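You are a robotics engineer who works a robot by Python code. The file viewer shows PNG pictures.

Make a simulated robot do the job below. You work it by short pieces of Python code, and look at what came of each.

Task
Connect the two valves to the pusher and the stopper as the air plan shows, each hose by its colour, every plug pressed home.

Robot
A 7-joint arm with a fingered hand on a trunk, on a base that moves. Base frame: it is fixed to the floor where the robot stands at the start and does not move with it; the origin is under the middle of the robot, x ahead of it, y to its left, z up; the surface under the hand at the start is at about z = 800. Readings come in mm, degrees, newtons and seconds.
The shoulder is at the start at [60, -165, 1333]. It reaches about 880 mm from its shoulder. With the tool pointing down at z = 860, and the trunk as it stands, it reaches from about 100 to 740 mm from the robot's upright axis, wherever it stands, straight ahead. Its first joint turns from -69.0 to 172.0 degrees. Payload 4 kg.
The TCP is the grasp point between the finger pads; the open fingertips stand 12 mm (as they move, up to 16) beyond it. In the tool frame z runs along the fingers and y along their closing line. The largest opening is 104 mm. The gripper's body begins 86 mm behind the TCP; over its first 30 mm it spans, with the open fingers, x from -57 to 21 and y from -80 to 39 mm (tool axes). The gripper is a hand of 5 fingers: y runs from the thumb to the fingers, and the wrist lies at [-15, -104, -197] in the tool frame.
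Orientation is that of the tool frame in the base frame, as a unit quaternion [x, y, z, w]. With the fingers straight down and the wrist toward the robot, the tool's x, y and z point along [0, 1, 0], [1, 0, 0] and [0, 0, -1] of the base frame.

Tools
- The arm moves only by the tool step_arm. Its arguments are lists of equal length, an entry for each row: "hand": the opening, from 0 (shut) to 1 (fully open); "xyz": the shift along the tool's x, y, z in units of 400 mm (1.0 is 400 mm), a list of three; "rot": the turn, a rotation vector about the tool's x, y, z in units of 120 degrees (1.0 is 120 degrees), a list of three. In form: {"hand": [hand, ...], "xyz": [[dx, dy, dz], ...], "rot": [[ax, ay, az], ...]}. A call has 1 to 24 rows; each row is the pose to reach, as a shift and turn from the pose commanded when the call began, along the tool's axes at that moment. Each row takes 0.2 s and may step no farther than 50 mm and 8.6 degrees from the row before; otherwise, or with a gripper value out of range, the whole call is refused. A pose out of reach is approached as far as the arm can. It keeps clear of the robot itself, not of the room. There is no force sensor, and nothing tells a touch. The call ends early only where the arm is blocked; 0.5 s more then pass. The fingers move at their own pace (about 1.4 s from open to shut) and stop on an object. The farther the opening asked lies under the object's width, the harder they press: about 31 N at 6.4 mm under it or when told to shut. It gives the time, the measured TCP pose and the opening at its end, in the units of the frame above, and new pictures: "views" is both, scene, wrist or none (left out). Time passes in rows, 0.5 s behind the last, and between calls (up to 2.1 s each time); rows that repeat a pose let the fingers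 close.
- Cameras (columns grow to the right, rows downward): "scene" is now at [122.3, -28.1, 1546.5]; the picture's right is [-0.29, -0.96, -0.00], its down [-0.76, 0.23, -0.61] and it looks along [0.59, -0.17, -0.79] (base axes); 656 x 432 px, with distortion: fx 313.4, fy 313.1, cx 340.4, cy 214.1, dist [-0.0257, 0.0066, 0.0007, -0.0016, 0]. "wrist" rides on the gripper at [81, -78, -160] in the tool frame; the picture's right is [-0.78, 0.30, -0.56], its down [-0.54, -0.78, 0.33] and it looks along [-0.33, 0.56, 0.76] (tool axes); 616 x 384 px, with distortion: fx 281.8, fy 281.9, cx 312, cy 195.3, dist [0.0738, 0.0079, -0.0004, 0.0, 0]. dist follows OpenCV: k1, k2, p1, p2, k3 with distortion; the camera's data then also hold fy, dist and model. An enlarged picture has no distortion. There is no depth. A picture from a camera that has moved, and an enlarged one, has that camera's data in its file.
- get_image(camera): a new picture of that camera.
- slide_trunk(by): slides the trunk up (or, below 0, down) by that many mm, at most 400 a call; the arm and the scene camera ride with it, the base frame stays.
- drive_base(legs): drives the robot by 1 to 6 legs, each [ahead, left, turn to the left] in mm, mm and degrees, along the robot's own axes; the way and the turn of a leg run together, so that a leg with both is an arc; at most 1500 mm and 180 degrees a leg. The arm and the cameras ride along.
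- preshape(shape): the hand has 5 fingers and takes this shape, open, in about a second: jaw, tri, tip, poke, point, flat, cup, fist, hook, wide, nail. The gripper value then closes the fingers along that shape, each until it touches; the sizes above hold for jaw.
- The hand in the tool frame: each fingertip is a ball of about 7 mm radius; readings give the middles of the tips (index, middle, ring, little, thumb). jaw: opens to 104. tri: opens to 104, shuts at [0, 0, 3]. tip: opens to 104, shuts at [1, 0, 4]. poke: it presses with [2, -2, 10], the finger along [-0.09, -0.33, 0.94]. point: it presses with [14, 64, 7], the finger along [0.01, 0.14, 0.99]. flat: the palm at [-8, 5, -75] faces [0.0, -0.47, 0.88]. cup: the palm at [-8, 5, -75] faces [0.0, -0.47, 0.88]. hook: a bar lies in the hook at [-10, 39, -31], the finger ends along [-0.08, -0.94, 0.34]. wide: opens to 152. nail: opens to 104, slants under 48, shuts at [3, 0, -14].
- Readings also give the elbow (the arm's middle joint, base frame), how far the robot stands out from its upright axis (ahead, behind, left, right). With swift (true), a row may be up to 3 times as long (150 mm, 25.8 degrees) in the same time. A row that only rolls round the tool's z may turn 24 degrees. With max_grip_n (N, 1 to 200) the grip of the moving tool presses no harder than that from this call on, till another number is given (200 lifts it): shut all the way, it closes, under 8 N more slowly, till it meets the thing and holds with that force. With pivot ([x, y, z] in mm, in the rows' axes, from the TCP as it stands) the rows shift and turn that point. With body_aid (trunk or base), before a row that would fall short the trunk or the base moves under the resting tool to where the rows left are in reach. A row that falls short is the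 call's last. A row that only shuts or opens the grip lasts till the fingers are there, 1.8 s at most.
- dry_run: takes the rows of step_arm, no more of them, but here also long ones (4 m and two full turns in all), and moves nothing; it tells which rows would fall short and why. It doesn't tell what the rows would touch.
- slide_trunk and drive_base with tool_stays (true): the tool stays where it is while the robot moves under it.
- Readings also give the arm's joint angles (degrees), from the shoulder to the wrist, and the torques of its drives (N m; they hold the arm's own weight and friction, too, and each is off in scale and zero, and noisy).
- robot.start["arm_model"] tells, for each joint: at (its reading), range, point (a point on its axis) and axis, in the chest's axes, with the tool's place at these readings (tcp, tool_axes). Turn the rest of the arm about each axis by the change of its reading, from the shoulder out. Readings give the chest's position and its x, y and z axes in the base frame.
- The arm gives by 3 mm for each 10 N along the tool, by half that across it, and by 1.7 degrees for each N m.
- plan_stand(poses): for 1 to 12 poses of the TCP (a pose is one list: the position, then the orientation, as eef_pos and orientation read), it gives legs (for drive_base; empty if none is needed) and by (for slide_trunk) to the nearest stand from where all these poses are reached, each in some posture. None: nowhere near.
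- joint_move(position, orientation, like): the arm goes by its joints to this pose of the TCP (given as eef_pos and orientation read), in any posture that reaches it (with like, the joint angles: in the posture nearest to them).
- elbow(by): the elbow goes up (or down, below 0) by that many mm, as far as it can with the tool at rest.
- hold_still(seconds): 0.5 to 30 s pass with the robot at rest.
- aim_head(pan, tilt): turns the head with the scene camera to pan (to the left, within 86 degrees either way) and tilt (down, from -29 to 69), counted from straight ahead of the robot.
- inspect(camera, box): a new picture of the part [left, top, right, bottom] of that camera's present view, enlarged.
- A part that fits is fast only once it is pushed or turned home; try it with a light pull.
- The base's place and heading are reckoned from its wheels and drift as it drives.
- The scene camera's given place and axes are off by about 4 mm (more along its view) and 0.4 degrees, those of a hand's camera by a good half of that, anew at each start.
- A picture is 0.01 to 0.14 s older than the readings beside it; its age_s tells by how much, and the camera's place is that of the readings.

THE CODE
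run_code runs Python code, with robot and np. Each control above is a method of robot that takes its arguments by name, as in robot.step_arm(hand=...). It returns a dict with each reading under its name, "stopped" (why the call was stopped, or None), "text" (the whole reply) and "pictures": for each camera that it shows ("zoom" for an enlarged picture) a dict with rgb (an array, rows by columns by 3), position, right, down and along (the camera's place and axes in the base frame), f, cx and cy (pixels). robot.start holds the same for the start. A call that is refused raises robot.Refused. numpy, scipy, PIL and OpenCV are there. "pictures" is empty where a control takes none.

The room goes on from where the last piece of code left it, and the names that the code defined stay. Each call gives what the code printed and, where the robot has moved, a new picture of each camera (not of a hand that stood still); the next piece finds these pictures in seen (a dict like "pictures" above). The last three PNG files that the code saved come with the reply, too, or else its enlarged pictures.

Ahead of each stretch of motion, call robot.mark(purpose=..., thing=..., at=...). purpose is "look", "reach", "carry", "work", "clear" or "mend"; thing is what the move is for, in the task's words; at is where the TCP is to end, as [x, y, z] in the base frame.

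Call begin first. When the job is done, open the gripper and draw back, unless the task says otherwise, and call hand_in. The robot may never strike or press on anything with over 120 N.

Request:
begin()

```text
The code runs in /workdir/runs/start0.
clock: 0.0
eef_pos: [288.0, -483.8, 1142.8]
orientation: [0.706, 0.708, 0.001, -0.001]
width: 103.6
shape: jaw
fingertips: [[6.6, 58.0, 2.9], [-11.1, 58.5, 4.4], [-28.4, 58.5, 0.0], [-42.5, 57.0, -19.6], [0.0, -59.5, 1.3]]
joint angles: [47.5, 132.9, -72.7, 122.9, -60.9, 26.5, 160.6]
joint torques: [-0.71, 6.9, 6.2, -1.29, 0.06, -0.92, 0.0]
elbow: [-96.3, -426.3, 1484.9]
trunk travel left (down, up): [-828.0, 82.0]
robot x, y, heading: [-0.1, -2.4, 0.1]
stands out: [363.0, 240.0, 240.0, 548.0]
chest position: [0.4, -4.9, 1332.8]
chest axes: [[1.0, 0.0, 0.0001], [0.0, 1.0, 0.004], [-0.0001, -0.004, 1.0]]
head pan, tilt: [-16.9, 52.3]
at 0 s; pictures: scene, wrist
```

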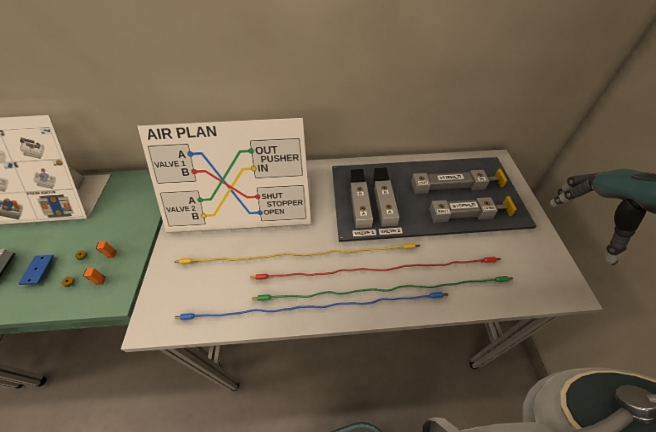

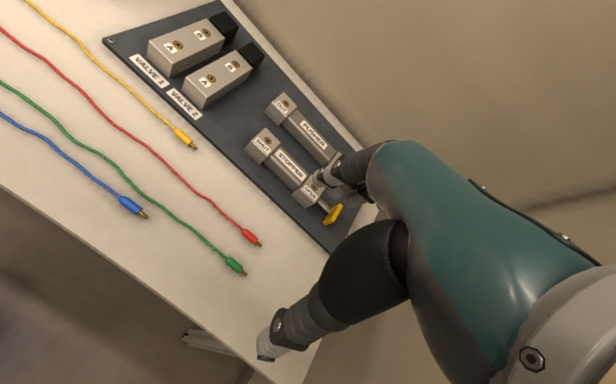

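```python
import pprint
print({k:(v if k!='pictures' else None) for k,v in robot.start.items() if k!='text'})
for c,p in robot.start['pictures'].items():
    print(c,{k:v for k,v in p.items() if k!='rgb'})
from PIL import Image
def save(p,name): Image.fromarray(p['rgb']).save(name)
a=robot.inspect(camera='scene',box=[130,110,320,235]); save(a['pictures']['zoom'],'a.png')
b=robot.inspect(camera='scene',box=[325,145,545,250]); save(b['pictures']['zoom'],'b.png')
c=robot.inspect(camera='scene',box=[390,230,530,310]); save(c['pictures']['zoom'],'c.png')
print({k:v for k,v in b['pictures']['zoom'].items() if k!='rgb'}, b['pictures']['zoom']['rgb'].shape)
```

```text
{'stopped': None, 'clock': 0.0, 'eef_pos': [288.0, -483.8, 1142.8], 'orientation': [0.706, 0.708, 0.001, -0.001], 'width': 103.6, 'shape': 'jaw', 'fingertips': [[6.6, 58.0, 2.9], [-11.1, 58.5, 4.4], [-28.4, 58.5, 0.0], [-42.5, 57.0, -19.6], [0.0, -59.5, 1.3]], 'joint angles': [47.5, 132.9, -72.7, 122.9, -60.9, 26.5, 160.6], 'joint torques': [-0.71, 6.9, 6.2, -1.29, 0.06, -0.92, 0.0], 'elbow': [-96.3, -426.3, 1484.9], 'trunk travel left (down, up)': [-828.0, 82.0], 'robot x, y, heading': [-0.1, -2.4, 0.1], 'stands out': [363.0, 240.0, 240.0, 548.0], 'chest position': [0.4, -4.9, 1332.8], 'chest axes': [[1.0, 0.0, 0.0001], [0.0, 1.0, 0.004], [-0.0001, -0.004, 1.0]], 'head pan, tilt': [-16.9, 52.3], 'pictures': None, 'arm_model': {'at': [47.55, 132.92, -72.67, 122.85, -60.86, 26.48, 160.63], 'range': [[-66.0, 170.0], [-23.0, 147.0], [-147.0, 147.0], [2.0, 144.0], [-164.0, 164.0], [-115.0, 115.0], [-172.0, 172.0]], 'point': [[60.1, -89.7, 0.3], [60.1, -159.7, 0.5], [8.8, -234.2, 47.7], [-96.4, -421.1, 152.8], [-7.5, -455.9, 110.7], [182.8, -488.6, 10.5], [216.0, -488.9, -33.4]], 'axis': [[0.0, -1.0, 0.004], [-0.675,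 -0.0029, -0.7378], [-0.5024, -0.7305, 0.4625], [0.4835, 0.2062, 0.8507], [0.8747, -0.1506, -0.4606], [0.2644, 0.9449, 0.1931], [0.6018, -0.0052, -0.7986]], 'slides': [False, False, False, False, False, False, False], 'tcp': [287.3, -475.0, -186.9], 'tool_axes': [[-0.0006, 1.0, -0.0069], [1.0, 0.0006, 0.0], [0.0, -0.0069, -1.0]]}}
scene {'position': array([ 122.3,  -28.1, 1546.5]), 'right': array([-0.29  , -0.957 , -0.0038]), 'down': array([-0.7567,  0.2317, -0.6113]), 'along': array([ 0.5859, -0.1744, -0.7914]), 'f': 313.4, 'cx': 340.4, 'cy': 214.1, 'fy': 313.1, 'dist': array([-0.0257,  0.0066,  0.0007, -0.0016,  0.    ]), 'model': 'radial', 'age_s': 0.031}
wrist {'position': array([ 208.4, -403.9, 1302.2]), 'right': array([ 0.2956, -0.7767,  0.5562]), 'down': array([-0.7766, -0.5344, -0.3336]), 'along': array([ 0.5563, -0.3333, -0.7612]), 'f': 281.8, 'cx': 312.0, 'cy': 195.3, 'fy': 281.9, 'dist': array([ 0.0738,  0.0079, -0.0004,  0.    ,  0.    ]), 'model': 'radial', 'age_s': 0.031}
{'position': array([ 122.3,  -28.1, 1546.5]), 'right': array([-0.29  , -0.957 , -0.0038]), 'down': array([-0.7567,  0.2317, -0.6113]), 'along': array([ 0.5859, -0.1744, -0.7914]), 'f': 922.0, 'cx': 45.2, 'cy': 268.6, 'age_s': 0.031} (437, 656, 3)
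at 0 s; pictures: a.png, b.png, c.png
```

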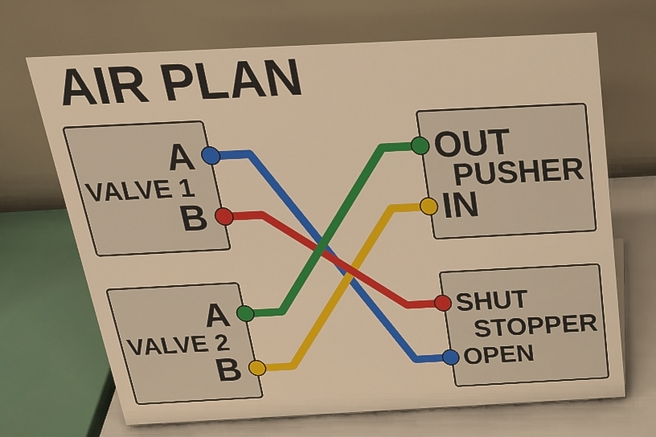

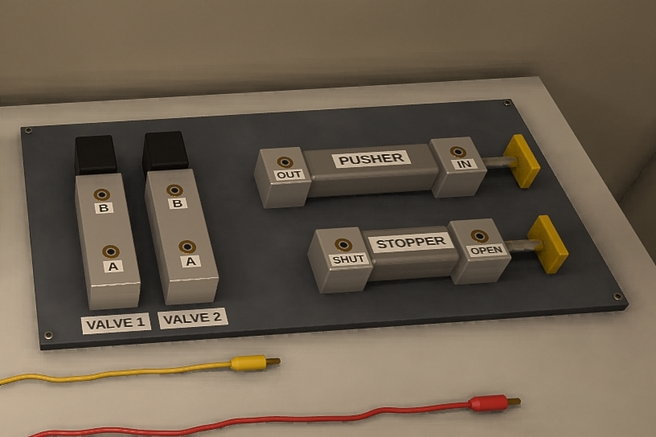

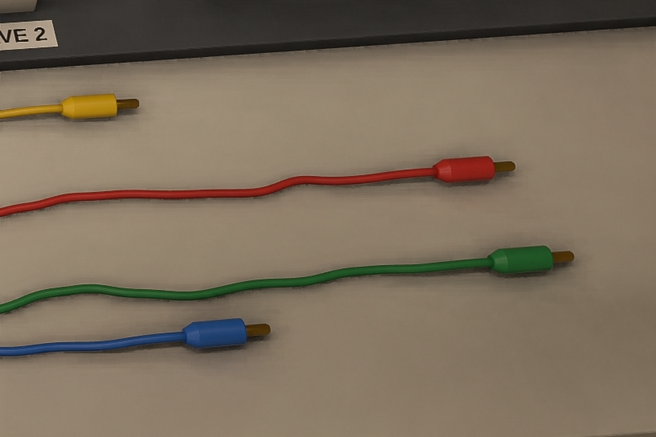

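```python
import cv2
from scipy.spatial.transform import Rotation as Rot
def ray(p,u,v):
    if 'dist' in p and p.get('dist') is not None:
        K=np.array([[p['f'],0,p['cx']],[0,p.get('fy',p['f']),p['cy']],[0,0,1.]])
        x,y=cv2.undistortPoints(np.array([[[u,v]]],float),K,np.array(p['dist'],float))[0,0]
    else:
        x=(u-p['cx'])/p['f'];y=(v-p['cy'])/p.get('fy',p['f'])
    d=x*np.array(p['right'])+y*np.array(p['down'])+np.array(p['along'])
    return np.array(p['position'],float),d/np.linalg.norm(d)
def onz(p,u,v,z):
    o,d=ray(p,u,v);return o+d*(z-o[2])/d[2]
def tri(obs):
    A=np.zeros((3,3));b=np.zeros(3);rs=[]
    for p,u,v in obs:
        o,d=ray(p,u,v);M=np.eye(3)-np.outer(d,d);A+=M;b+=M@o;rs.append((o,M))
    X=np.linalg.solve(A,b)
    return X,[round(float(np.linalg.norm(M@(X-o))),2) for o,M in rs]
def proj(p,X):
    X=np.atleast_2d(np.array(X,float))-np.array(p['position'])
    c=np.stack([X@p['right'],X@p['down'],X@p['along']],1)
    x=c[:,0]/c[:,2];y=c[:,1]/c[:,2]
    if p.get('dist') is not None:
        k1,k2,p1,p2,k3=p['dist'];r2=x*x+y*y;f=1+k1*r2+k2*r2*r2+k3*r2**3
        x,y=x*f+2*p1*x*y+p2*(r2+2*x*x),y*f+p1*(r2+2*y*y)+2*p2*x*y
    return np.stack([x*p['f']+p['cx'],y*p.get('fy',p['f'])+p['cy']],1).squeeze()
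def zoom(cam,box,name=None):
    p=robot.inspect(camera=cam,box=[int(round(x)) for x in box])['pictures']['zoom']
    if name: save(p,name)
    return p
np.set_printoptions(precision=1,suppress=True)
S0=robot.start['pictures']['scene'];W0=robot.start['pictures']['wrist']
zs1=zoom('scene',[335,165,435,240],'a.png')
zs2=zoom('scene',[420,155,525,230],'b.png')
zw1=zoom('wrist',[130,5,270,120],'c.png')
```

```text
at 0 s; pictures: a.png, b.png, c.png
```

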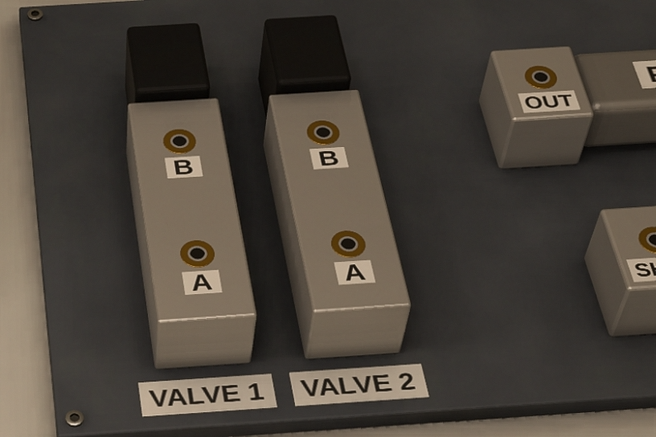

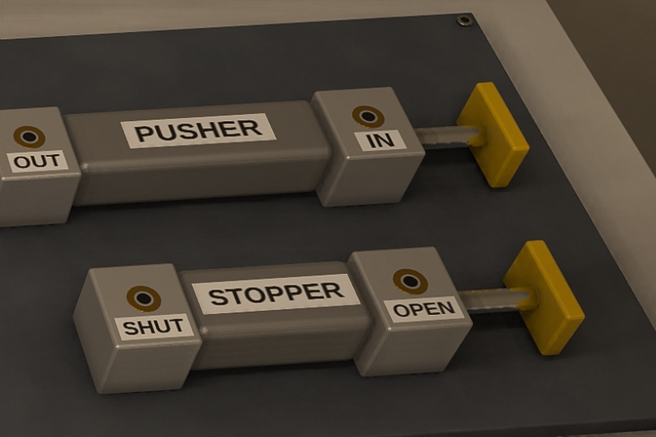

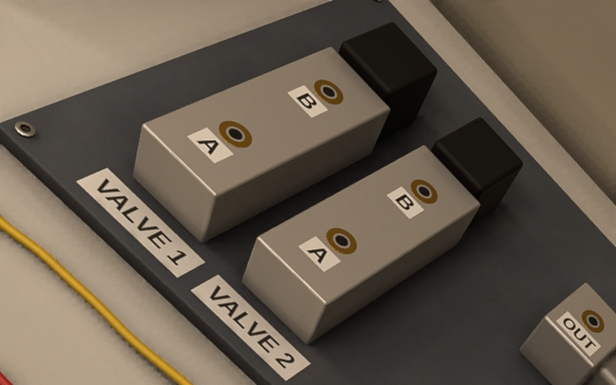

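```python
zw2=zoom('wrist',[230,85,370,235],'a.png')
zw3=zoom('wrist',[100,110,280,290],'b.png')
zs3=zoom('scene',[165,240,305,333],'c.png')
zs4=c['pictures']['zoom'] if isinstance(c,dict) else None
print(zs4 is None)
```

```text
False
at 0 s; pictures: a.png, b.png, c.png
```

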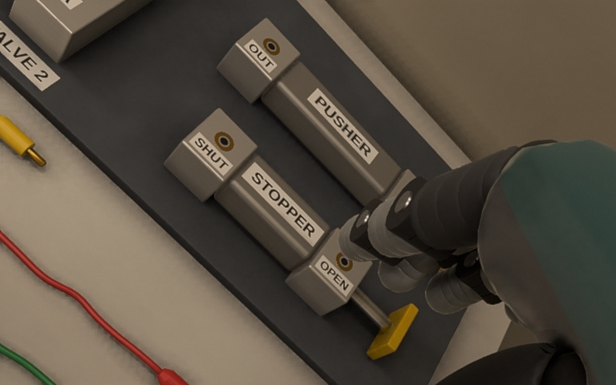

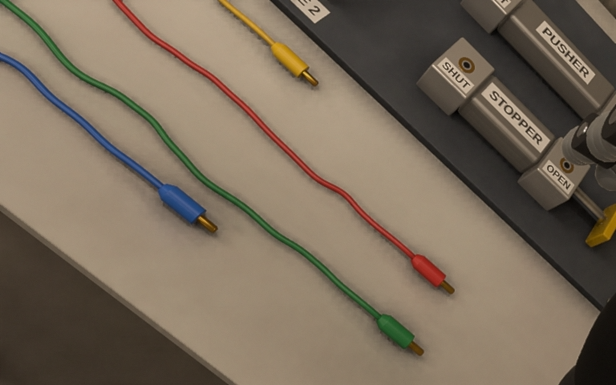

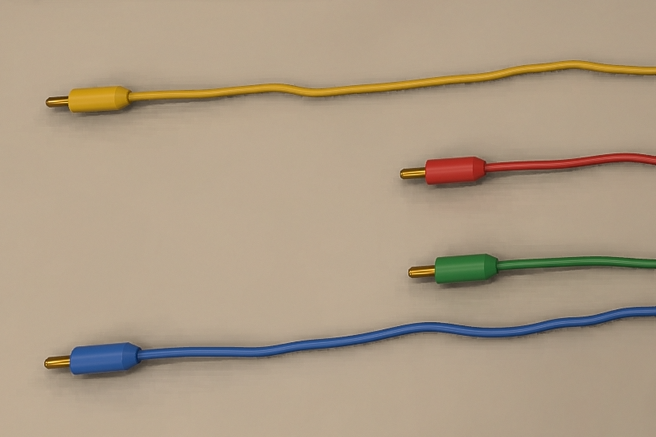

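```python
obs={'V1B':[(zs1,179.5,141),(zw1,328.5,92)],'V1A':[(zs1,197.5,253.5),(zw1,235,134)],
'V2B':[(zs1,323,132),(zw1,423.5,190.5)],'V2A':[(zs1,348,243.5),(zw1,341.5,241)],
'OUT':[(zs1,541,77),(zw2,271,46)],'SHUT':[(zs2,143.5,298.5),(zw2,223.5,141.5)],'OPEN':[(zs2,410,281),(zw2,344.5,262)],
'ytip':[(zs4,139,103),(zw3,317,86)],'rtip':[(zs4,515,166),(zw3,453,292)],'gtip':[(zs4,574,256),(zw3,422,354)],'btip':[(zs4,270,329),(zw3,216,231)],
'ytail':[(zs4,62,108),(zw3,274,45)],'rtail':[(zs4,436,172),(zw3,415,257)],'gtail':[(zs4,490,263),(zw3,380,318)],'btail':[(zs4,184,336),(zw3,162,187)],
'screw':[(zs1,73.5,418),(zw1,25,129)]}
for k,o in obs.items(): print(k,*tri(o))
print(onz(zs2,368,117,845))
for n,(a,b,c_) in {'y':((46,102),(69,100),(131,97)),'r':((400,174),(427,172),(487,167)),'g':((408,273),(437,271),(499,265)),'b':((44,364),(72,361),(139,354))}.items():
    print(n,onz(zs3,*a,807),onz(zs3,*b,807),onz(zs3,*c_,807))
for uv in [(121,350),(601,309),(505,150),(163,165)]: print(onz(S0,*uv,800))
```

```text
V1B [ 708.4 -262.9  858.2] [2.84, 2.84]
V1A [ 636.4 -247.1  857.8] [2.75, 2.75]
V2B [ 691.9 -334.9  859.2] [2.86, 2.86]
V2A [ 621.2 -319.7  857.2] [2.7, 2.7]
OUT [ 693.7 -458.2  860.3] [2.85, 2.85]
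SHUT [ 578.8 -464.1  857.8] [2.56, 2.56]
OPEN [ 550.1 -595.4  858.1] [2.62, 2.62]
ytip [ 501.2 -369.8  810.4] [2.48, 2.48]
rtip [ 398.6 -558.   811.9] [3.11, 3.11]
gtip [ 340.4 -556.8  809.5] [2.85, 2.85]
btip [ 351.4 -374.6  808.9] [2.71, 2.71]
ytail [ 510.8 -323.6  812.3] [2.75, 2.75]
rtail [ 410.3 -514.8  808.2] [3.45, 3.45]
gtail [ 351.9 -513.1  804.5] [2.87, 2.87]
btail [ 361.1 -328.4  809.3] [2.65, 2.65]
screw [ 587.7 -168.9  818. ] [2.72, 2.72]
[ 662.8 -647.5  845. ]
y [645.7 281.8 807. ] [643.2 269.1 807. ] [634.8 234.9 807. ]
r [540.5  92.2 807. ] [537.4  77.7 807. ] [530.6  45.2 807. ]
g [481.3  95.1 807. ] [477.9  80.2 807. ] [471.6  48.  807. ]
b [486.6 279.5 807. ] [484.  265.8 807. ] [477.7 232.8 807. ]
[446.5 398.6 800. ]
[ 203.1 -723.1  800. ]
[ 781.1 -845.6  800. ]
[1060.7  331.6  800. ]
at 0 s; pictures: none, as the robot has not moved
```

```python
zoom('scene',[535,160,656,275],'a.png')
zoom('wrist',[230,120,430,384],'b.png')
zoom('scene',[300,330,656,432],'c.png')
print(robot.start['text'])
print([m for m in dir(robot) if not m.startswith('_')])
```

```text
clock: 0.0
eef_pos: [288.0, -483.8, 1142.8]
orientation: [0.706, 0.708, 0.001, -0.001]
width: 103.6
shape: jaw
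fingertips: [[6.6, 58.0, 2.9], [-11.1, 58.5, 4.4], [-28.4, 58.5, 0.0], [-42.5, 57.0, -19.6], [0.0, -59.5, 1.3]]
joint angles: [47.5, 132.9, -72.7, 122.9, -60.9, 26.5, 160.6]
joint torques: [-0.71, 6.9, 6.2, -1.29, 0.06, -0.92, 0.0]
elbow: [-96.3, -426.3, 1484.9]
trunk travel left (down, up): [-828.0, 82.0]
robot x, y, heading: [-0.1, -2.4, 0.1]
stands out: [363.0, 240.0, 240.0, 548.0]
chest position: [0.4, -4.9, 1332.8]
chest axes: [[1.0, 0.0, 0.0001], [0.0, 1.0, 0.004], [-0.0001, -0.004, 1.0]]
head pan, tilt: [-16.9, 52.3]
['Refused', 'start']
at 0 s; pictures: a.png, b.png, c.png
```

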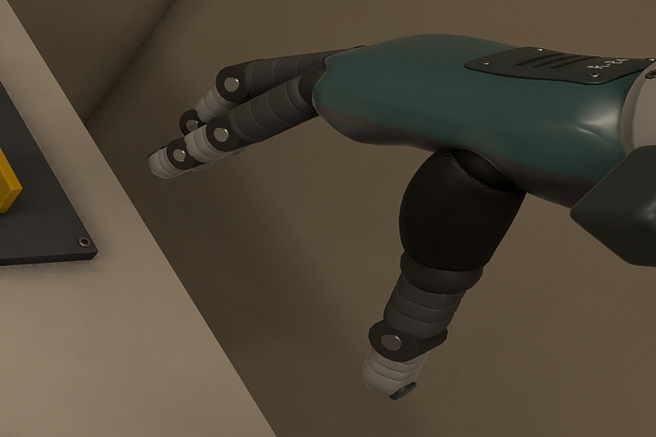

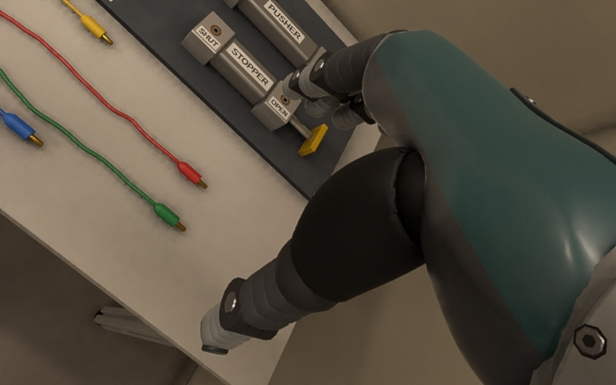

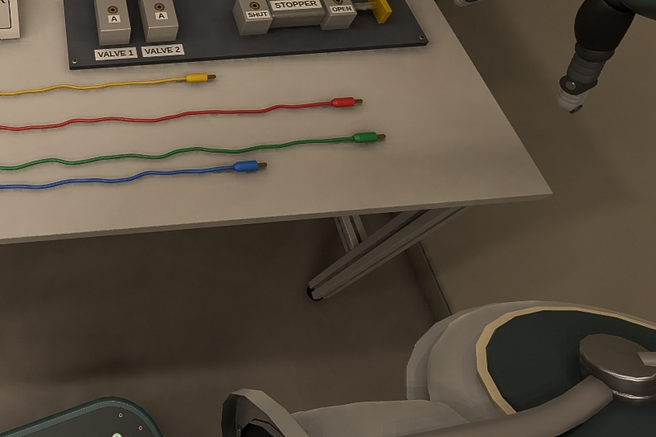

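```python
for uv in [(533,345),(548,375),(527,335)]: print(onz(S0,*uv,0))
robot.mark(purpose='reach',thing='first hose plug',at=[505,-350,808])
r=robot.preshape(shape='tip')
print(r['text'])
zoom('scene',[535,160,656,275],'a.png')
zoom('wrist',[230,120,430,384],'b.png')
```

```text
[  246.3 -1017.6     0. ]
[ 115.6 -999.6    0. ]
[  294.5 -1019.4     0. ]
clock: 0.9
eef_pos: [288.0, -484.2, 1142.5]
orientation: [0.706, 0.708, 0.001, -0.001]
width: 103.4
shape: tip
fingertips: [[0.8, 57.9, 2.3], [-8.6, -4.2, -42.1], [-24.9, -7.1, -50.4], [-36.3, -9.2, -55.8], [0.0, -59.5, 1.3]]
joint angles: [47.7, 132.8, -72.8, 122.7, -60.8, 26.5, 160.5]
joint torques: [-0.72, 7.24, 6.38, -1.35, 0.06, -0.85, -0.06]
elbow: [-96.0, -429.7, 1482.3]
trunk travel left (down, up): [-828.0, 82.0]
robot x, y, heading: [-0.1, -2.4, 0.1]
stands out: [354.0, 240.0, 240.0, 549.0]
chest position: [0.3, -4.9, 1332.8]
chest axes: [[1.0, 0.0, 0.0001], [0.0, 1.0, 0.004], [-0.0001, -0.004, 1.0]]
head pan, tilt: [-16.9, 52.3]
at 1 s; pictures: scene, wrist, a.png, b.png
```

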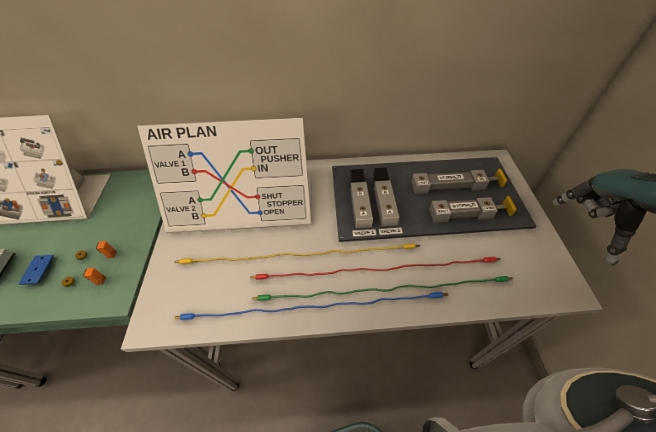

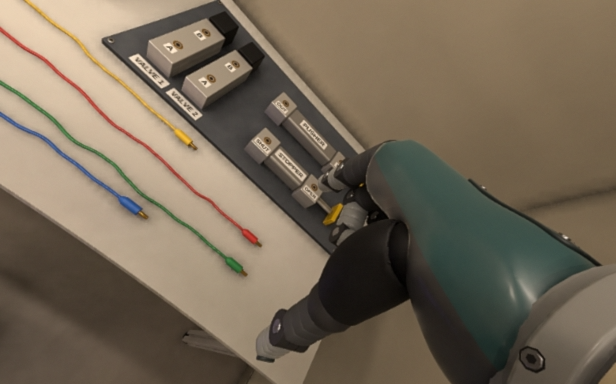

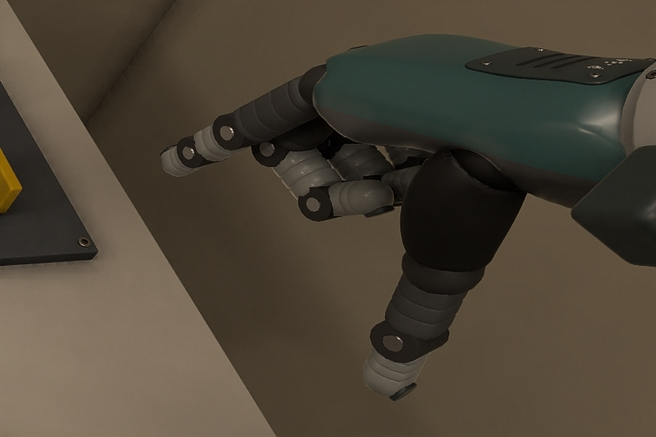

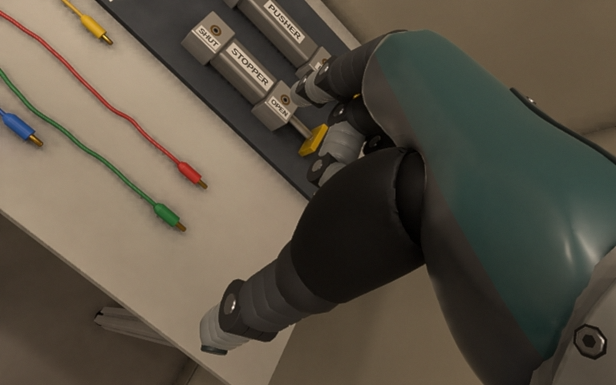

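```python
from scipy.optimize import least_squares
AM=robot.start['arm_model']
q0=np.array(AM['at']);AX=np.array(AM['axis']);AX/=np.linalg.norm(AX,axis=1)[:,None];PT=np.array(AM['point']);RNG=np.array(AM['range'])
T0p=np.array(AM['tcp']);T0R=np.array(AM['tool_axes']).T
u_,_,vt=np.linalg.svd(T0R);T0R=u_@vt
def rv(a,t):
    K=np.array([[0,-a[2],a[1]],[a[2],0,-a[0]],[-a[1],a[0],0]]);return np.eye(3)+np.sin(t)*K+(1-np.cos(t))*K@K
def fk(q,full=False):
    R=np.eye(3);t=np.zeros(3);pts=[];axs=[]
    for i in range(7):
        pts.append(R@PT[i]+t);axs.append(R@AX[i])
        Ri=rv(AX[i],np.radians(q[i]-q0[i]));t=R@(PT[i]-Ri@PT[i])+t;R=R@Ri
    if full: return R@T0p+t,R@T0R,np.array(pts),np.array(axs)
    return R@T0p+t,R@T0R
def Rz(d): return Rot.from_euler('z',d,degrees=True).as_matrix()
def ikstep(p,R,q,n=40,null=None):
    q=np.array(q,float)
    for it in range(n):
        pp,RR,pts,axs=fk(q,True)
        e=np.r_[(p-pp)/300,Rot.from_matrix(R@RR.T).as_rotvec()]
        J=np.vstack([np.cross(axs,pp-pts).T/300,axs.T])
        Ji=J.T@np.linalg.inv(J@J.T+1e-3*np.eye(6))
        dq=Ji@e
        if null:
            mid=RNG.mean(1);half=(RNG[:,1]-RNG[:,0])/2
            g=-((q-mid)/half)**5
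            dq+=(np.eye(7)-np.linalg.pinv(J)@J)@g*null
        m=np.abs(dq).max()
        if m>0.3:dq*=0.3/m
        q=np.clip(q+np.degrees(dq),RNG[:,0],RNG[:,1])
    pp,RR=fk(q)
    return q,np.linalg.norm(p-pp),np.degrees(np.linalg.norm(Rot.from_matrix(R@RR.T).as_rotvec()))
PSI=-12.3;RT=Rz(PSI)
def T2B(u,v,z): return RT@np.array([u,v,z],float)
def B2T(p): return RT.T@np.array(p,float)
DOWN=np.array([0,0,-1.])
def hv(deg): return np.array([np.cos(np.radians(deg)),np.sin(np.radians(deg)),0])
def Rpick(hdeg,phi,s=1):
    a=hv(hdeg);f=np.radians(phi)
    z=a*np.cos(f)+DOWN*np.sin(f);x=s*(a*np.sin(f)-DOWN*np.cos(f));return np.stack([x,np.cross(z,x),z],1)
def Rins(hdeg,phi,s=1):
    h=hv(hdeg);f=np.radians(phi)
    z=h*np.sin(f)+DOWN*np.cos(f);x=s*(DOWN*np.sin(f)-h*np.cos(f));return np.stack([x,np.cross(z,x),z],1)
def toChest(p,R,stand):
    bx,by,hd,cz=stand
    return Rz(hd).T@(p-np.array([bx,by,cz])),Rz(hd).T@R
rng=np.random.default_rng(0)
def sols(p,R,stand,n=8):
    pc,Rc=toChest(p,R,stand);out=[]
    for i in range(n):
        qs=np.array([60,80,-60,80,rng.uniform(-150,150),rng.uniform(-80,80),rng.uniform(-150,150)])
        q,e,a=ikstep(pc,Rc,qs,40,0.2);q,e,a=ikstep(pc,Rc,q,8)
        if e<1 and a<0.5 and not any(np.abs(q-o).max()<30 for o in out): out.append(q)
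    return out
st=(*T2B(50,-80,0)[:2],PSI,1250)
print(st)
PK={'yR':(568,-235,-90),'rR':(508,-440,-90),'bR':(423,-272,-90),'yL':(570,385,90),'yL2':(570,100,90),'bL':(417,348,90)}
for k,(u,v,h) in PK.items():
    for s in (1,-1):
        print(k,s,[np.round(q).astype(int).tolist() for q in sols(T2B(u,v,808),Rpick(h+PSI,50,s),st,6)])
PO={'V1B':(748,-106),'IN':(775,-482),'OPEN':(664,-465)}
for k,(u,v) in PO.items():
    for h in (-90,-45,0,45):
        print(k,h,[np.round(q).astype(int).tolist() for q in sols(T2B(u,v,890),Rins(h+PSI,50,1),st,6)])
```

```text
(np.float64(31.80984781976505), np.float64(-88.81516526856991), -12.3, 1250)
yR 1 [[64, -1, -102, 24, 78, -113, -137], [66, -2, -109, 24, -94, 112, 43], [52, -20, 38, 24, 106, 114, 17]]
yR -1 [[21, 20, -47, 97, -23, -91, 29], [47, 31, -84, 97, 2, -97, 56], [15, 15, -39, 97, 151, 88, -158]]
rR 1 [[72, 33, -116, 61, -95, 103, 46], [70, 34, -112, 61, 82, -105, -134], [36, -13, 39, 61, -80, -106, 163]]
rR -1 [[21, 61, -58, 109, -4, -76, 49], [-3, 42, -21, 109, -13, -72, 24]]
bR 1 [[73, 23, -119, 82, -82, 101, 76]]
bR -1 [[-5, 28, -41, 121, 146, 94, -151], [-24, -19, -5, 121, 128, 55, 169], [-17, 9, -22, 121, -45, -78, 10], [13, 40, -63, 121, -22, -103, 46]]
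yL 1 []
yL -1 []
yL2 1 [[31, 14, -64, 87, 12, -41, 83]]
yL2 -1 []
bL 1 [[24, -21, -78, 65, -19, -51, 106]]
bL -1 []
V1B -90 [[51, -18, -29, 36, 133, 78, -158], [58, -11, -61, 36, -15, -83, 31]]
V1B -45 [[87, 13, -126, 78, -161, 53, -128], [62, 20, -87, 78, 5, -58, 21]]
V1B 0 [[77, 32, -109, 76, 49, -4, -26], [81, 30, -116, 76, -20, -3, 49], [53, 31, -68, 76, -111, 24, 106], [80, 31, -113, 76, -164, 3, -170]]
V1B 45 [[70, 16, -92, 26, -29, 71, 14]]
IN -90 [[55, 31, -58, 52, 1, -60, 19], [83, 30, -126, 52, -143, 51, -132], [85, -10, 131, 52, -50, 9, -122], [53, -11, 52, 52, 110, 32, 147], [69, 34, -91, 52, 18, -58, 34]]
IN -45 [[36, 40, -28, 64, -137, 30, 122], [51, 51, -64, 64, 42, -19, -30], [73, 52, -103, 64, -163, 11, -162], [90, 46, -138, 64, 151, 13, -93]]
IN 0 []
IN 45 []
OPEN -90 [[22, 6, 8, 86, -34, -61, -23], [55, 50, -77, 86, 7, -75, 37]]
OPEN -45 [[16, 56, -28, 93, 26, -31, -26], [91, 64, -132, 93, 164, 26, -121], [60, 69, -91, 93, 1, -24, 27], [36, 67, -59, 93, 13, -26, 4]]
OPEN 0 [[21, 48, -9, 67, 103, -61, -135], [95, 59, -147, 67, -147, -42, 171], [33, 62, -43, 67, -48, 46, 36], [52, 67, -76, 67, -24, 40, 24]]
OPEN 45 []
at 1 s; pictures: none, as the robot has not moved
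```

```python
poses={}
for k,(u,v) in {'yR':(568,-235),'rR':(508,-440),'gR':(451,-452),'bR':(423,-272)}.items(): poses[k]=(T2B(u,v,808),Rpick(-90+PSI,45,-1))
for k,(u,v,h) in {'yL':(580,22,100),'rL':(508,175,90),'gL':(470,145,110),'bL':(430,20,105)}.items(): poses[k]=(T2B(u,v,808),Rpick(h+PSI,50,1))
for k,(u,v,h) in {'IN':(775,-482,70),'OUT':(775,-300,80),'SHUT':(664,-330,80),'OPEN':(664,-465,75)}.items(): poses[k]=(T2B(u,v,890),Rins(h+PSI,45,-1))
for k,(u,v,h) in {'V2B':(747,-180,-70),'V1B':(748,-106,-60),'V2A':(675,-180,-70),'V1A':(674,-106,-60)}.items(): poses[k]=(T2B(u,v,890),Rins(h+PSI,50,1))
def evalstand(st):
    for k,(p,R) in poses.items():
        pc,Rc=toChest(p,R,st)
        q,e,a=ikstep(pc,Rc,[45,40,-70,90,0,-50,50],60,0.2);q,e,a=ikstep(pc,Rc,q,8)
        print(' ',k,np.round(q).astype(int),round(e,1),round(a,1))
for u,v,hd,z in [(90,-100,-12,1280),(90,-100,0,1280),(90,-50,-12,1250)]:
    st=(*T2B(u,v,0)[:2],hd,z);print(st);evalstand(st)
for uv in [(335,431),(350,424),(370,424),(380,431)]:
    print([onz(S0,*uv,z) for z in (250,350,450)])
print(robot.plan_stand(poses=[list(map(float,p))+list(map(float,Rot.from_matrix(R).as_quat())) for p,R in list(poses.values())[4:]])['text'])
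```

```text
(np.float64(66.63106307167605), np.float64(-116.87729220827424), -12, 1280)
  yR [ 13  15 -46  95 -36 -91  28] 0.0 0.0
  rR [ 15  57 -61 110 -14 -82  52] 0.0 0.0
  gR [  7  62 -61 116 -18 -84  58] 0.0 0.0
  bR [-18  15 -34 116 -53 -84  23] 0.0 0.0
  yL [ 27  24 -62  89  30 -31  61] 0.0 0.0
  rL [ 18   2 -65  86 -11 -46  90] 0.0 0.0
  gL [ 22  12 -69  92  17 -37  65] 0.0 0.0
  bL [ 11  31 -63 110  12 -35  69] 0.0 0.0
  IN [ 39  40 -20  40  95 -45  -9] 0.0 0.0
  OUT [ 40  40 -44  62  92 -32  13] 0.0 0.0
  SHUT [ 28  61 -50  87  97 -20  21] 0.0 0.0
  OPEN [ 12  52 -12  72 101 -42  -1] 0.0 0.0
  V2B [ 48  16 -69  76 -10 -79  25] 0.0 0.0
  V1B [ 49  10 -72  74 -10 -75  22] 0.0 0.0
  V2A [ 37  19 -64  92 -18 -88  22] 0.0 0.0
  V1A [ 38  13 -68  90 -18 -84  18] 0.0 0.0
(np.float64(66.63106307167605), np.float64(-116.87729220827424), 0, 1280)
  yR [  9  26 -42 101 -30 -97  36] 0.0 0.0
  rR [  8  69 -62 113 -10 -84  67] 0.0 0.0
  gR [  0  73 -63 119 -15 -87  75] 0.0 0.0
  bR [-25  17 -26 120 -52 -87  29] 0.0 0.0
  yL [ 20  34 -54  96  23 -30  72] 0.0 0.0
  rL [ 13   8 -55  92 -14 -48  92] 0.0 0.0
  gL [ 17  20 -61  98  11 -38  72] 0.0 0.0
  bL [  3  39 -55 114   3 -34  81] 0.0 0.0
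  IN [  60   67 -101   48   13   29  135] 0.0 0.0
  OUT [ 25  54 -33  70  97 -28  14] 0.0 0.0
  SHUT [ 45  80 -86  92  37   7  98] 0.0 0.0
  OPEN [ 32  83 -75  75  19  23 119] 0.0 0.0
  V2B [ 45  30 -66  85  -7 -84  30] 0.0 0.0
  V1B [ 46  25 -68  83  -9 -79  25] 0.0 0.0
  V2A [ 34  33 -61 100 -14 -92  28] 0.0 0.0
  V1A [ 35  26 -63  98 -16 -88  23] 0.0 0.0
(np.float64(77.28258238542489), np.float64(-68.02501348651107), -12, 1250)
  yR [ 16  26 -49 103 -27 -95  30] 0.0 0.0
  rR [ 19  67 -63 113  -9 -78  54] 0.0 0.0
  gR [ 11  73 -64 119 -13 -78  62] 0.0 0.0
  bR [-17  27 -34 124 -44 -89  24] 0.0 0.0
  yL [ 28  33 -61  97  37 -32  59] 0.0 0.0
  rL [ 16   9 -62  98  -5 -50  85] 0.0 0.0
  gL [ 22  20 -66 102  21 -41  63] 0.0 0.0
  bL [ 12  41 -62 118  18 -34  69] 0.0 0.0
  IN [ 47  41 -17  29  95 -53 -16] 0.0 0.0
  OUT [ 40  43 -37  61  94 -39   8] 0.0 0.0
  SHUT [ 20  61 -34  85 102 -30  12] 0.0 0.0
  OPEN [ 15  54  -6  66 102 -50  -5] 0.0 0.0
  V2B [ 50  24 -69  84  -5 -80  23] 0.0 0.0
  V1B [ 50  19 -71  83  -6 -76  19] 0.0 0.0
  V2A [ 41  28 -66 100 -10 -89  22] 0.0 0.0
  V1A [ 41  22 -67  99 -12 -85  18] 0.0 0.0
[array([187.7, -24.3, 250. ]), array([182.7, -24.6, 350. ]), array([177.6, -24.9, 450. ])]
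[array([192. , -79.7, 250. ]), array([186.6, -75.7, 350. ]), array([181.2, -71.7, 450. ])]
[array([ 171.7, -146. ,  250. ]), array([ 167.9, -136.9,  350. ]), array([ 164. , -127.8,  450. ])]
[array([ 142.5, -171.9,  250. ]), array([ 140.9, -160.8,  350. ]), array([ 139.4, -149.7,  450. ])]
legs: [[150.0, -150.0, 0.0]]
by: -100.0
at 1 s; pictures: scene, wrist
```

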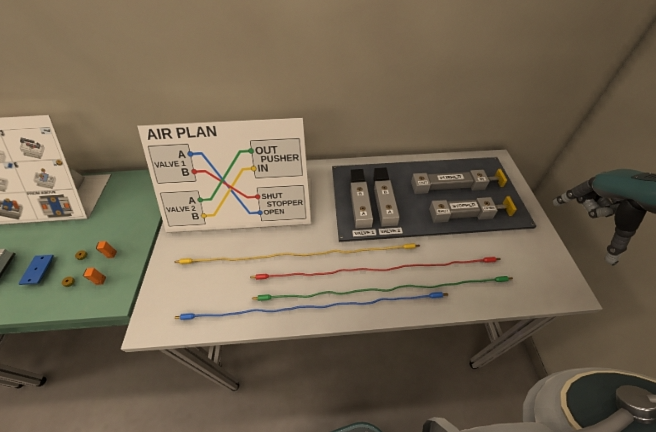

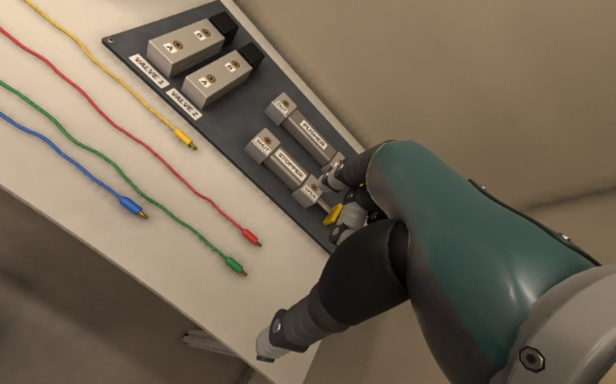

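```python
from scipy import ndimage as ndi
PORT={'V1B':[708.4,-262.9,858],'V1A':[636.4,-247.1,858],'V2B':[691.9,-334.9,858],'V2A':[621.2,-319.7,858],'OUT':[693.7,-458.2,858],'SHUT':[578.8,-464.1,858],'OPEN':[550.1,-595.4,858],'IN':[652.7,-636,858]}
PORT={k:np.array(v,float) for k,v in PORT.items()}
SZ={'scene':(656,432),'wrist':(616,384)}
def zoomat(cam,full,X,k=6,name=None):
    u,v=proj(full,X);W,H=SZ[cam];w=W/k/2;h=H/k/2
    u=np.clip(u,w,W-w);v=np.clip(v,h,H-h)
    return zoom(cam,[u-w,v-h,u+w,v+h],name)
def findport(p,X,dbg=None,rad=16):
    u,v=proj(p,X);d=np.dot(np.array(X)-p['position'],p['along']);r=rad*p['f']/d*np.linalg.norm(np.array(X)-p['position'])/d
    im=p['rgb'].astype(float);H,W=im.shape[:2]
    x0,x1,y0,y1=int(max(0,u-r)),int(min(W,u+r)),int(max(0,v-r)),int(min(H,v+r))
    if x1-x0<8 or y1-y0<8: return None
    s=ndi.gaussian_filter(im[y0:y1,x0:x1],(0.6,0.6,0))
    sat=(s[...,0]-s[...,2])/(s[...,0]+5)
    m=(sat>0.55)&(s[...,1]>0.55*s[...,0])
    lab,n=ndi.label(m)
    if n==0: return None
    i=1+np.argmax(ndi.sum(m,lab,range(1,n+1)));m=lab==i
    f=ndi.binary_fill_holes(m)
    cs,_=cv2.findContours(f.astype(np.uint8),cv2.RETR_EXTERNAL,cv2.CHAIN_APPROX_NONE)
    if len(cs[0])<12: return None
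    (ex,ey),(a,b),an=cv2.fitEllipse(cs[0])
    good=f.sum()>1.15*m.sum() and abs(np.pi*(a+1)*(b+1)/4/f.sum()-1)<0.06
    cy,cx=ndi.center_of_mass(f)
    if dbg is not None:
        t=cv2.resize(p['rgb'][y0:y1,x0:x1],(160,160),interpolation=cv2.INTER_CUBIC);kx=160/(x1-x0);ky=160/(y1-y0)
        cv2.drawMarker(t,(int((cx+.5)*kx),int((cy+.5)*ky)),(0,255,0) if good else (255,0,0),cv2.MARKER_CROSS,10,1);dbg.append(t)
    return (x0+cx,y0+cy,good,(max(a,b)+1)*d/p['f'])
def sheet(ts,name,n=6):
    if not ts: return
    ts=list(ts)+[np.zeros_like(ts[0])]*((-len(ts))%n)
    Image.fromarray(np.vstack([np.hstack(ts[i:i+n]) for i in range(0,len(ts),n)])).save(name)
OBS=[];VIEW=[0]
def meta(p): return {k:v for k,v in p.items() if k!='rgb'}
def survey(cams,epoch,names=None,name='ports.png',ports=None):
    dbg=[];ports=ports or PORT
    for cam in cams:
        full=robot.get_image(camera=cam)['pictures'][cam];VIEW[0]+=1;got=[]
        for k in (names or ports):
            X=ports[k]
            if np.dot(X-full['position'],full['along'])<50: continue
            u,v=proj(full,X);W,H=SZ[cam]
            if not(8<u<W-8 and 8<v<H-8): continue
            z=zoomat(cam,full,X);o=findport(z,X,dbg)
            if o and o[2]:
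                OBS.append(dict(cam=cam,ep=epoch,view=VIEW[0],k=k,p=meta(z),u=o[0],v=o[1]));got.append((k,round(float(o[3]),1)))
        print(cam,got)
    sheet(dbg,name)
survey(['scene','wrist'],0)
print(onz(S0,475,362,0),B2T(onz(S0,475,362,0)),B2T(onz(S0,237,387,0)))
z=zoomat('wrist',seen['wrist'],PORT['V2A'],10,'a.png');print(meta(z),z['rgb'].shape)
```

```text
scene [('V1B', 16.2), ('V1A', 16.5), ('V2B', 16.4), ('V2A', 16.6), ('OUT', 16.8), ('SHUT', 17.1), ('OPEN', 17.7), ('IN', 17.5)]
wrist [('V1B', 19.1), ('V1A', 19.5), ('V2B', 18.1), ('V2A', 18.4), ('OUT', 17.0), ('SHUT', 16.9), ('OPEN', 16.3)]
[ 263.4 -712.2   -0. ] [ 409.  -639.8   -0. ] [395.4 438.5   0. ]
{'position': array([ 208.3, -404.4, 1303.2]), 'right': array([ 0.3, -0.8,  0.6]), 'down': array([-0.8, -0.5, -0.3]), 'along': array([ 0.6, -0.3, -0.8]), 'f': 2894.4, 'cx': 1326.2, 'cy': 1349.0, 'age_s': 0.028} (385, 616, 3)
at 1 s; pictures: ports.png, a.png
```

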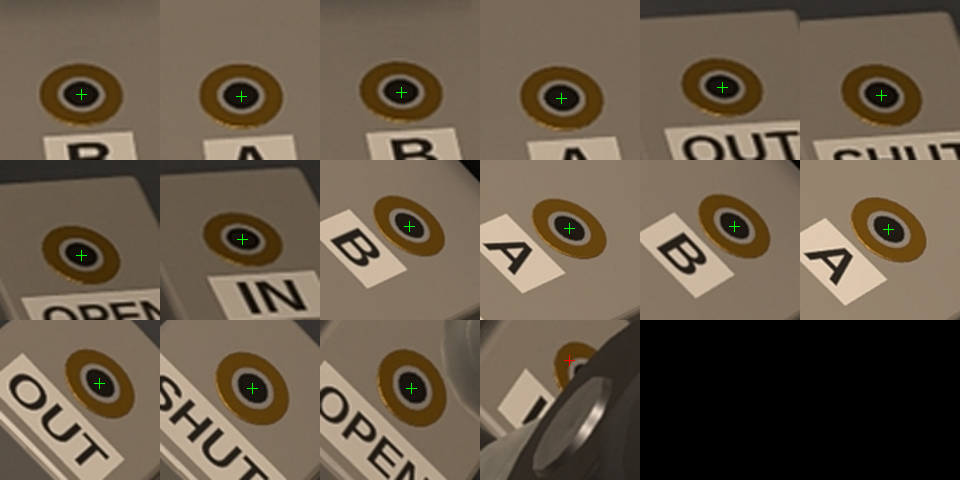

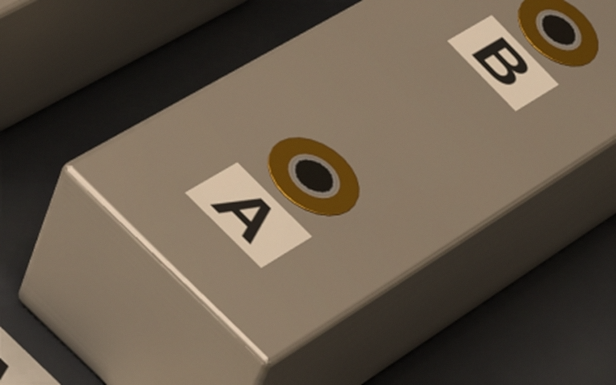

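```python
robot.mark(purpose='reach',thing='yellow hose, right plug (one stand for all plugs and ports)',at=[368,-619,1083])
r=robot.drive_base(legs=[[80,-135,0]]);print(r['stopped'])
r=robot.slide_trunk(by=-60);print(r['text'])
survey(['scene','wrist'],1)
```

```text
None
clock: 4.6
eef_pos: [368.6, -619.8, 1083.4]
orientation: [0.706, 0.708, 0.002, 0.0]
width: 103.9
shape: tip
fingertips: [[0.5, 58.1, 2.3], [-9.1, -3.7, -46.6], [-24.7, -6.2, -55.0], [-35.7, -7.8, -62.1], [0.5, -59.7, 1.1]]
joint angles: [47.6, 133.0, -72.5, 122.7, -60.5, 26.7, 160.4]
joint torques: [-1.02, 6.82, 6.17, -1.62, 0.01, -0.96, -0.07]
elbow: [-18.0, -564.1, 1424.4]
trunk travel left (down, up): [-768.0, 142.0]
robot x, y, heading: [81.9, -131.3, 0.2]
stands out: [355.0, 240.0, 240.0, 548.0]
chest position: [78.6, -141.6, 1272.0]
chest axes: [[1.0, 0.002, 0.0001], [-0.002, 1.0, 0.0038], [-0.0001, -0.0038, 1.0]]
head pan, tilt: [-16.9, 52.3]
scene [('V1B', 16.5), ('V1A', 16.5), ('V2B', 16.4), ('V2A', 16.5), ('OUT', 16.7), ('SHUT', 17.0), ('OPEN', 17.7), ('IN', 17.3)]
wrist [('V2A', 21.6), ('OUT', 18.4), ('SHUT', 18.5), ('OPEN', 16.7), ('IN', 16.5)]
at 5 s; pictures: scene, wrist, ports.png
```

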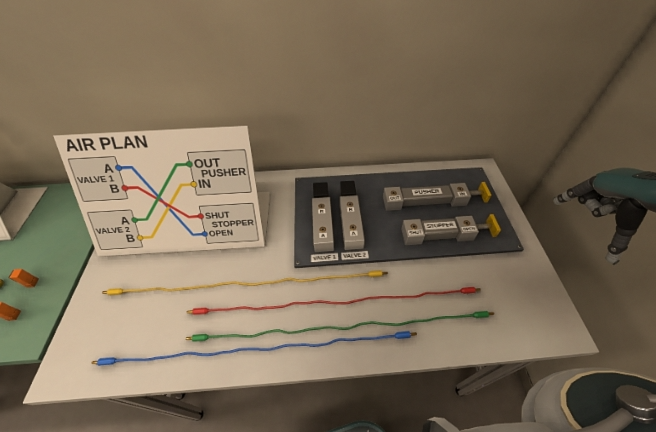

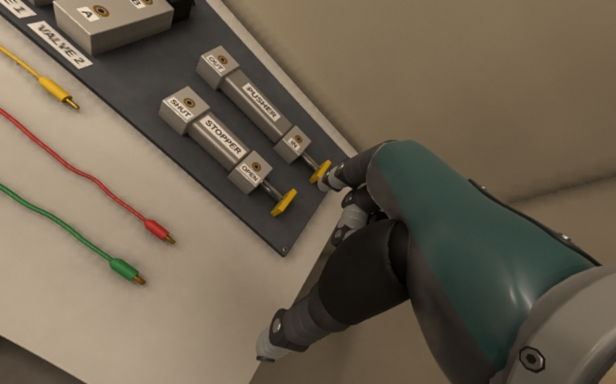

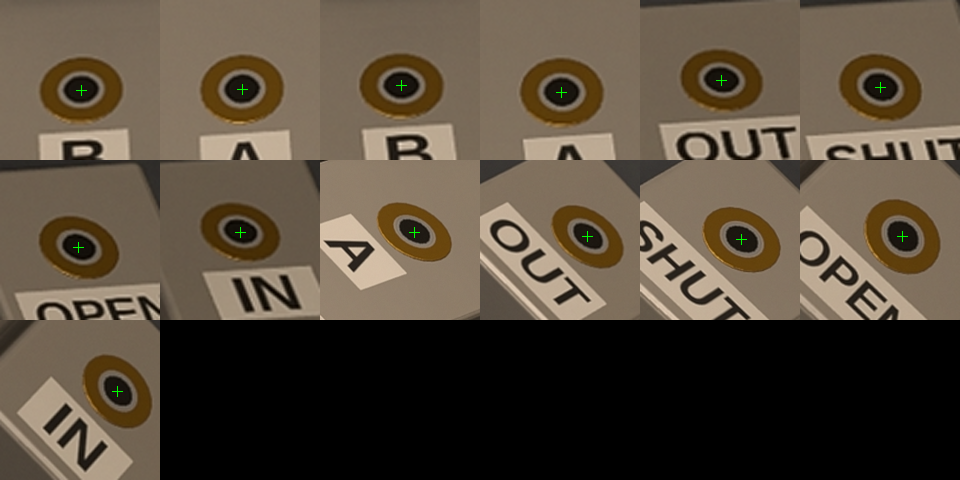

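```python
CAL={'scene':np.zeros(6),'wrist':np.zeros(6)}
def camR(p):
    R=np.stack([p['right'],p['down'],p['along']],1);u_,_,vt=np.linalg.svd(R);return u_@vt
def corr(p,c,ep=None):
    R=camR(p);o=np.array(p['position'])+R@c[:3];R=R@Rot.from_rotvec(np.radians(c[3:])).as_matrix()
    if ep is not None:
        E=Rz(ep[2]);o=E@o+np.array([ep[0],ep[1],0]);R=E@R
    q=dict(p);q.update(position=o,right=R[:,0],down=R[:,1],along=R[:,2]);return q
def C(p,cam): return corr(p,CAL[cam])
LM=dict(PORT)
def BA(verbose=True,extra=None):
    global LM
    names=sorted({o['k'] for o in OBS});views=sorted({o['view'] for o in OBS});eps=sorted({o['ep'] for o in OBS})[:-1]
    x0=np.r_[CAL['scene'],CAL['wrist'],np.zeros(3*len(eps)),np.concatenate([LM[n] for n in names]),np.zeros(6*len(views))]
    i1=12+3*len(eps);i2=i1+3*len(names)
    pre=[(camR(o['p']),np.array(o['p']['position']),names.index(o['k']),views.index(o['view'])) for o in OBS]
    vcam={views.index(o['view']):o['cam'] for o in OBS}
    pidx=[names.index(n) for n in names if n in PORT]
    def res(x,split=False):
        L=x[i1:i2].reshape(-1,3);V=x[i2:].reshape(-1,6);out=[]
        cv={j:(x[:6] if c=='scene' else x[6:12])+V[j] for j,c in vcam.items()}
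        Rv={j:Rot.from_rotvec(np.radians(c[3:])).as_matrix() for j,c in cv.items()}
        for o,(R,pos,li,vi) in zip(OBS,pre):
            X=L[li]
            if o['ep'] in eps:
                e=x[12+3*eps.index(o['ep']):][:3];X=Rz(e[2]).T@(X-[e[0],e[1],0])
            c=Rv[vi].T@(R.T@(X-pos)-cv[vi][:3]);p=o['p']
            out+=[(c[0]/c[2]-(o['u']-p['cx'])/p['f'])*c[2]/o.get('sd',0.15),(c[1]/c[2]-(o['v']-p['cy'])/p['f'])*c[2]/o.get('sd',0.15)]
        if split: return np.array(out).reshape(-1,2)*0.15
        out+=list(x[:6]/[3,3,5,.3,.3,.3])+list(x[6:12]/[2,2,3,.2,.2,.2])
        for j in range(len(eps)): out+=list(x[12+3*j:15+3*j]/[5,5,.4])
        out+=list((V/[.25,.25,.25,.06,.06,.06]).ravel())
        zz=L[pidx,2];out+=list((zz-zz.mean())/0.2)
        if extra: out+=list(extra(x[:6],x[6:12],{n:L[i] for i,n in enumerate(names)}))
        return np.array(out)
    s=least_squares(res,x0,loss='soft_l1',f_scale=2);x=s.x
    cov=np.linalg.inv(s.jac.T@s.jac);sd=np.sqrt(np.diag(cov))
    CAL['scene']=x[:6].copy();CAL['wrist']=x[6:12].copy()
    for i,n in enumerate(names):
        LM[n]=x[i1+3*i:i1+3*i+3].copy()
        if n in PORT: PORT[n]=LM[n].copy()
    if verbose:
        with np.printoptions(precision=2):
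            print('scene',x[:6],sd[:6]);print('wrist',x[6:12],sd[6:12]);print('ep',x[12:i1]);print('rms',np.sqrt((res(x,True)**2).mean()),'view noise',x[i2:].reshape(-1,6).std(0))
            for i,n in enumerate(names): print(n,LM[n],sd[i1+3*i:i1+3*i+3],B2T(LM[n]))
    return x
BA();
```

```text
scene [ 0.43 -1.57 -1.86  0.12 -0.05 -0.1 ] [2.57 2.14 3.13 0.14 0.16 0.16]
wrist [-0.67  0.28  0.53 -0.2   0.09 -0.12] [1.87 1.8  2.71 0.15 0.13 0.15]
ep [-0.71 -1.44  0.07]
rms 0.026924917204872452 view noise [0.04 0.05 0.01 0.03 0.03 0.01]
IN [ 662.89 -643.83  853.74] [4.3  3.23 4.48] [ 784.83 -487.84  853.74]
OPEN [ 555.01 -600.35  853.7 ] [3.49 2.84 4.47] [ 670.17 -468.33  853.7 ]
OUT [ 701.9  -462.49  853.72] [4.38 2.46 4.46] [ 784.31 -302.34  853.72]
SHUT [ 583.48 -467.7   853.71] [3.55 2.29 4.45] [ 669.73 -332.67  853.71]
V1A [ 640.83 -248.32  853.68] [3.87 2.49 4.47] [ 679.02 -106.1   853.68]
V1B [ 713.92 -264.05  853.77] [4.39 2.56 4.48] [ 753.78 -105.9   853.77]
V2A [ 625.06 -321.53  853.78] [3.77 2.29 4.45] [ 679.21 -180.99  853.78]
V2B [ 698.23 -337.2   853.74] [4.29 2.38 4.47] [ 754.04 -180.72  853.74]
at 5 s; pictures: none, as the robot has not moved
```

```python
FS=robot.get_image(camera='scene')['pictures']['scene'];FW=robot.get_image(camera='wrist')['pictures']['wrist']
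zg=zoomat('wrist',FW,[346,-535,807],8,'a.png')
zy=zoomat('wrist',FW,[507,-348,807],8,'b.png')
zys=zoomat('scene',FS,[507,-348,807],12,'c.png')
```

```text
at 5 s; pictures: a.png, b.png, c.png
```

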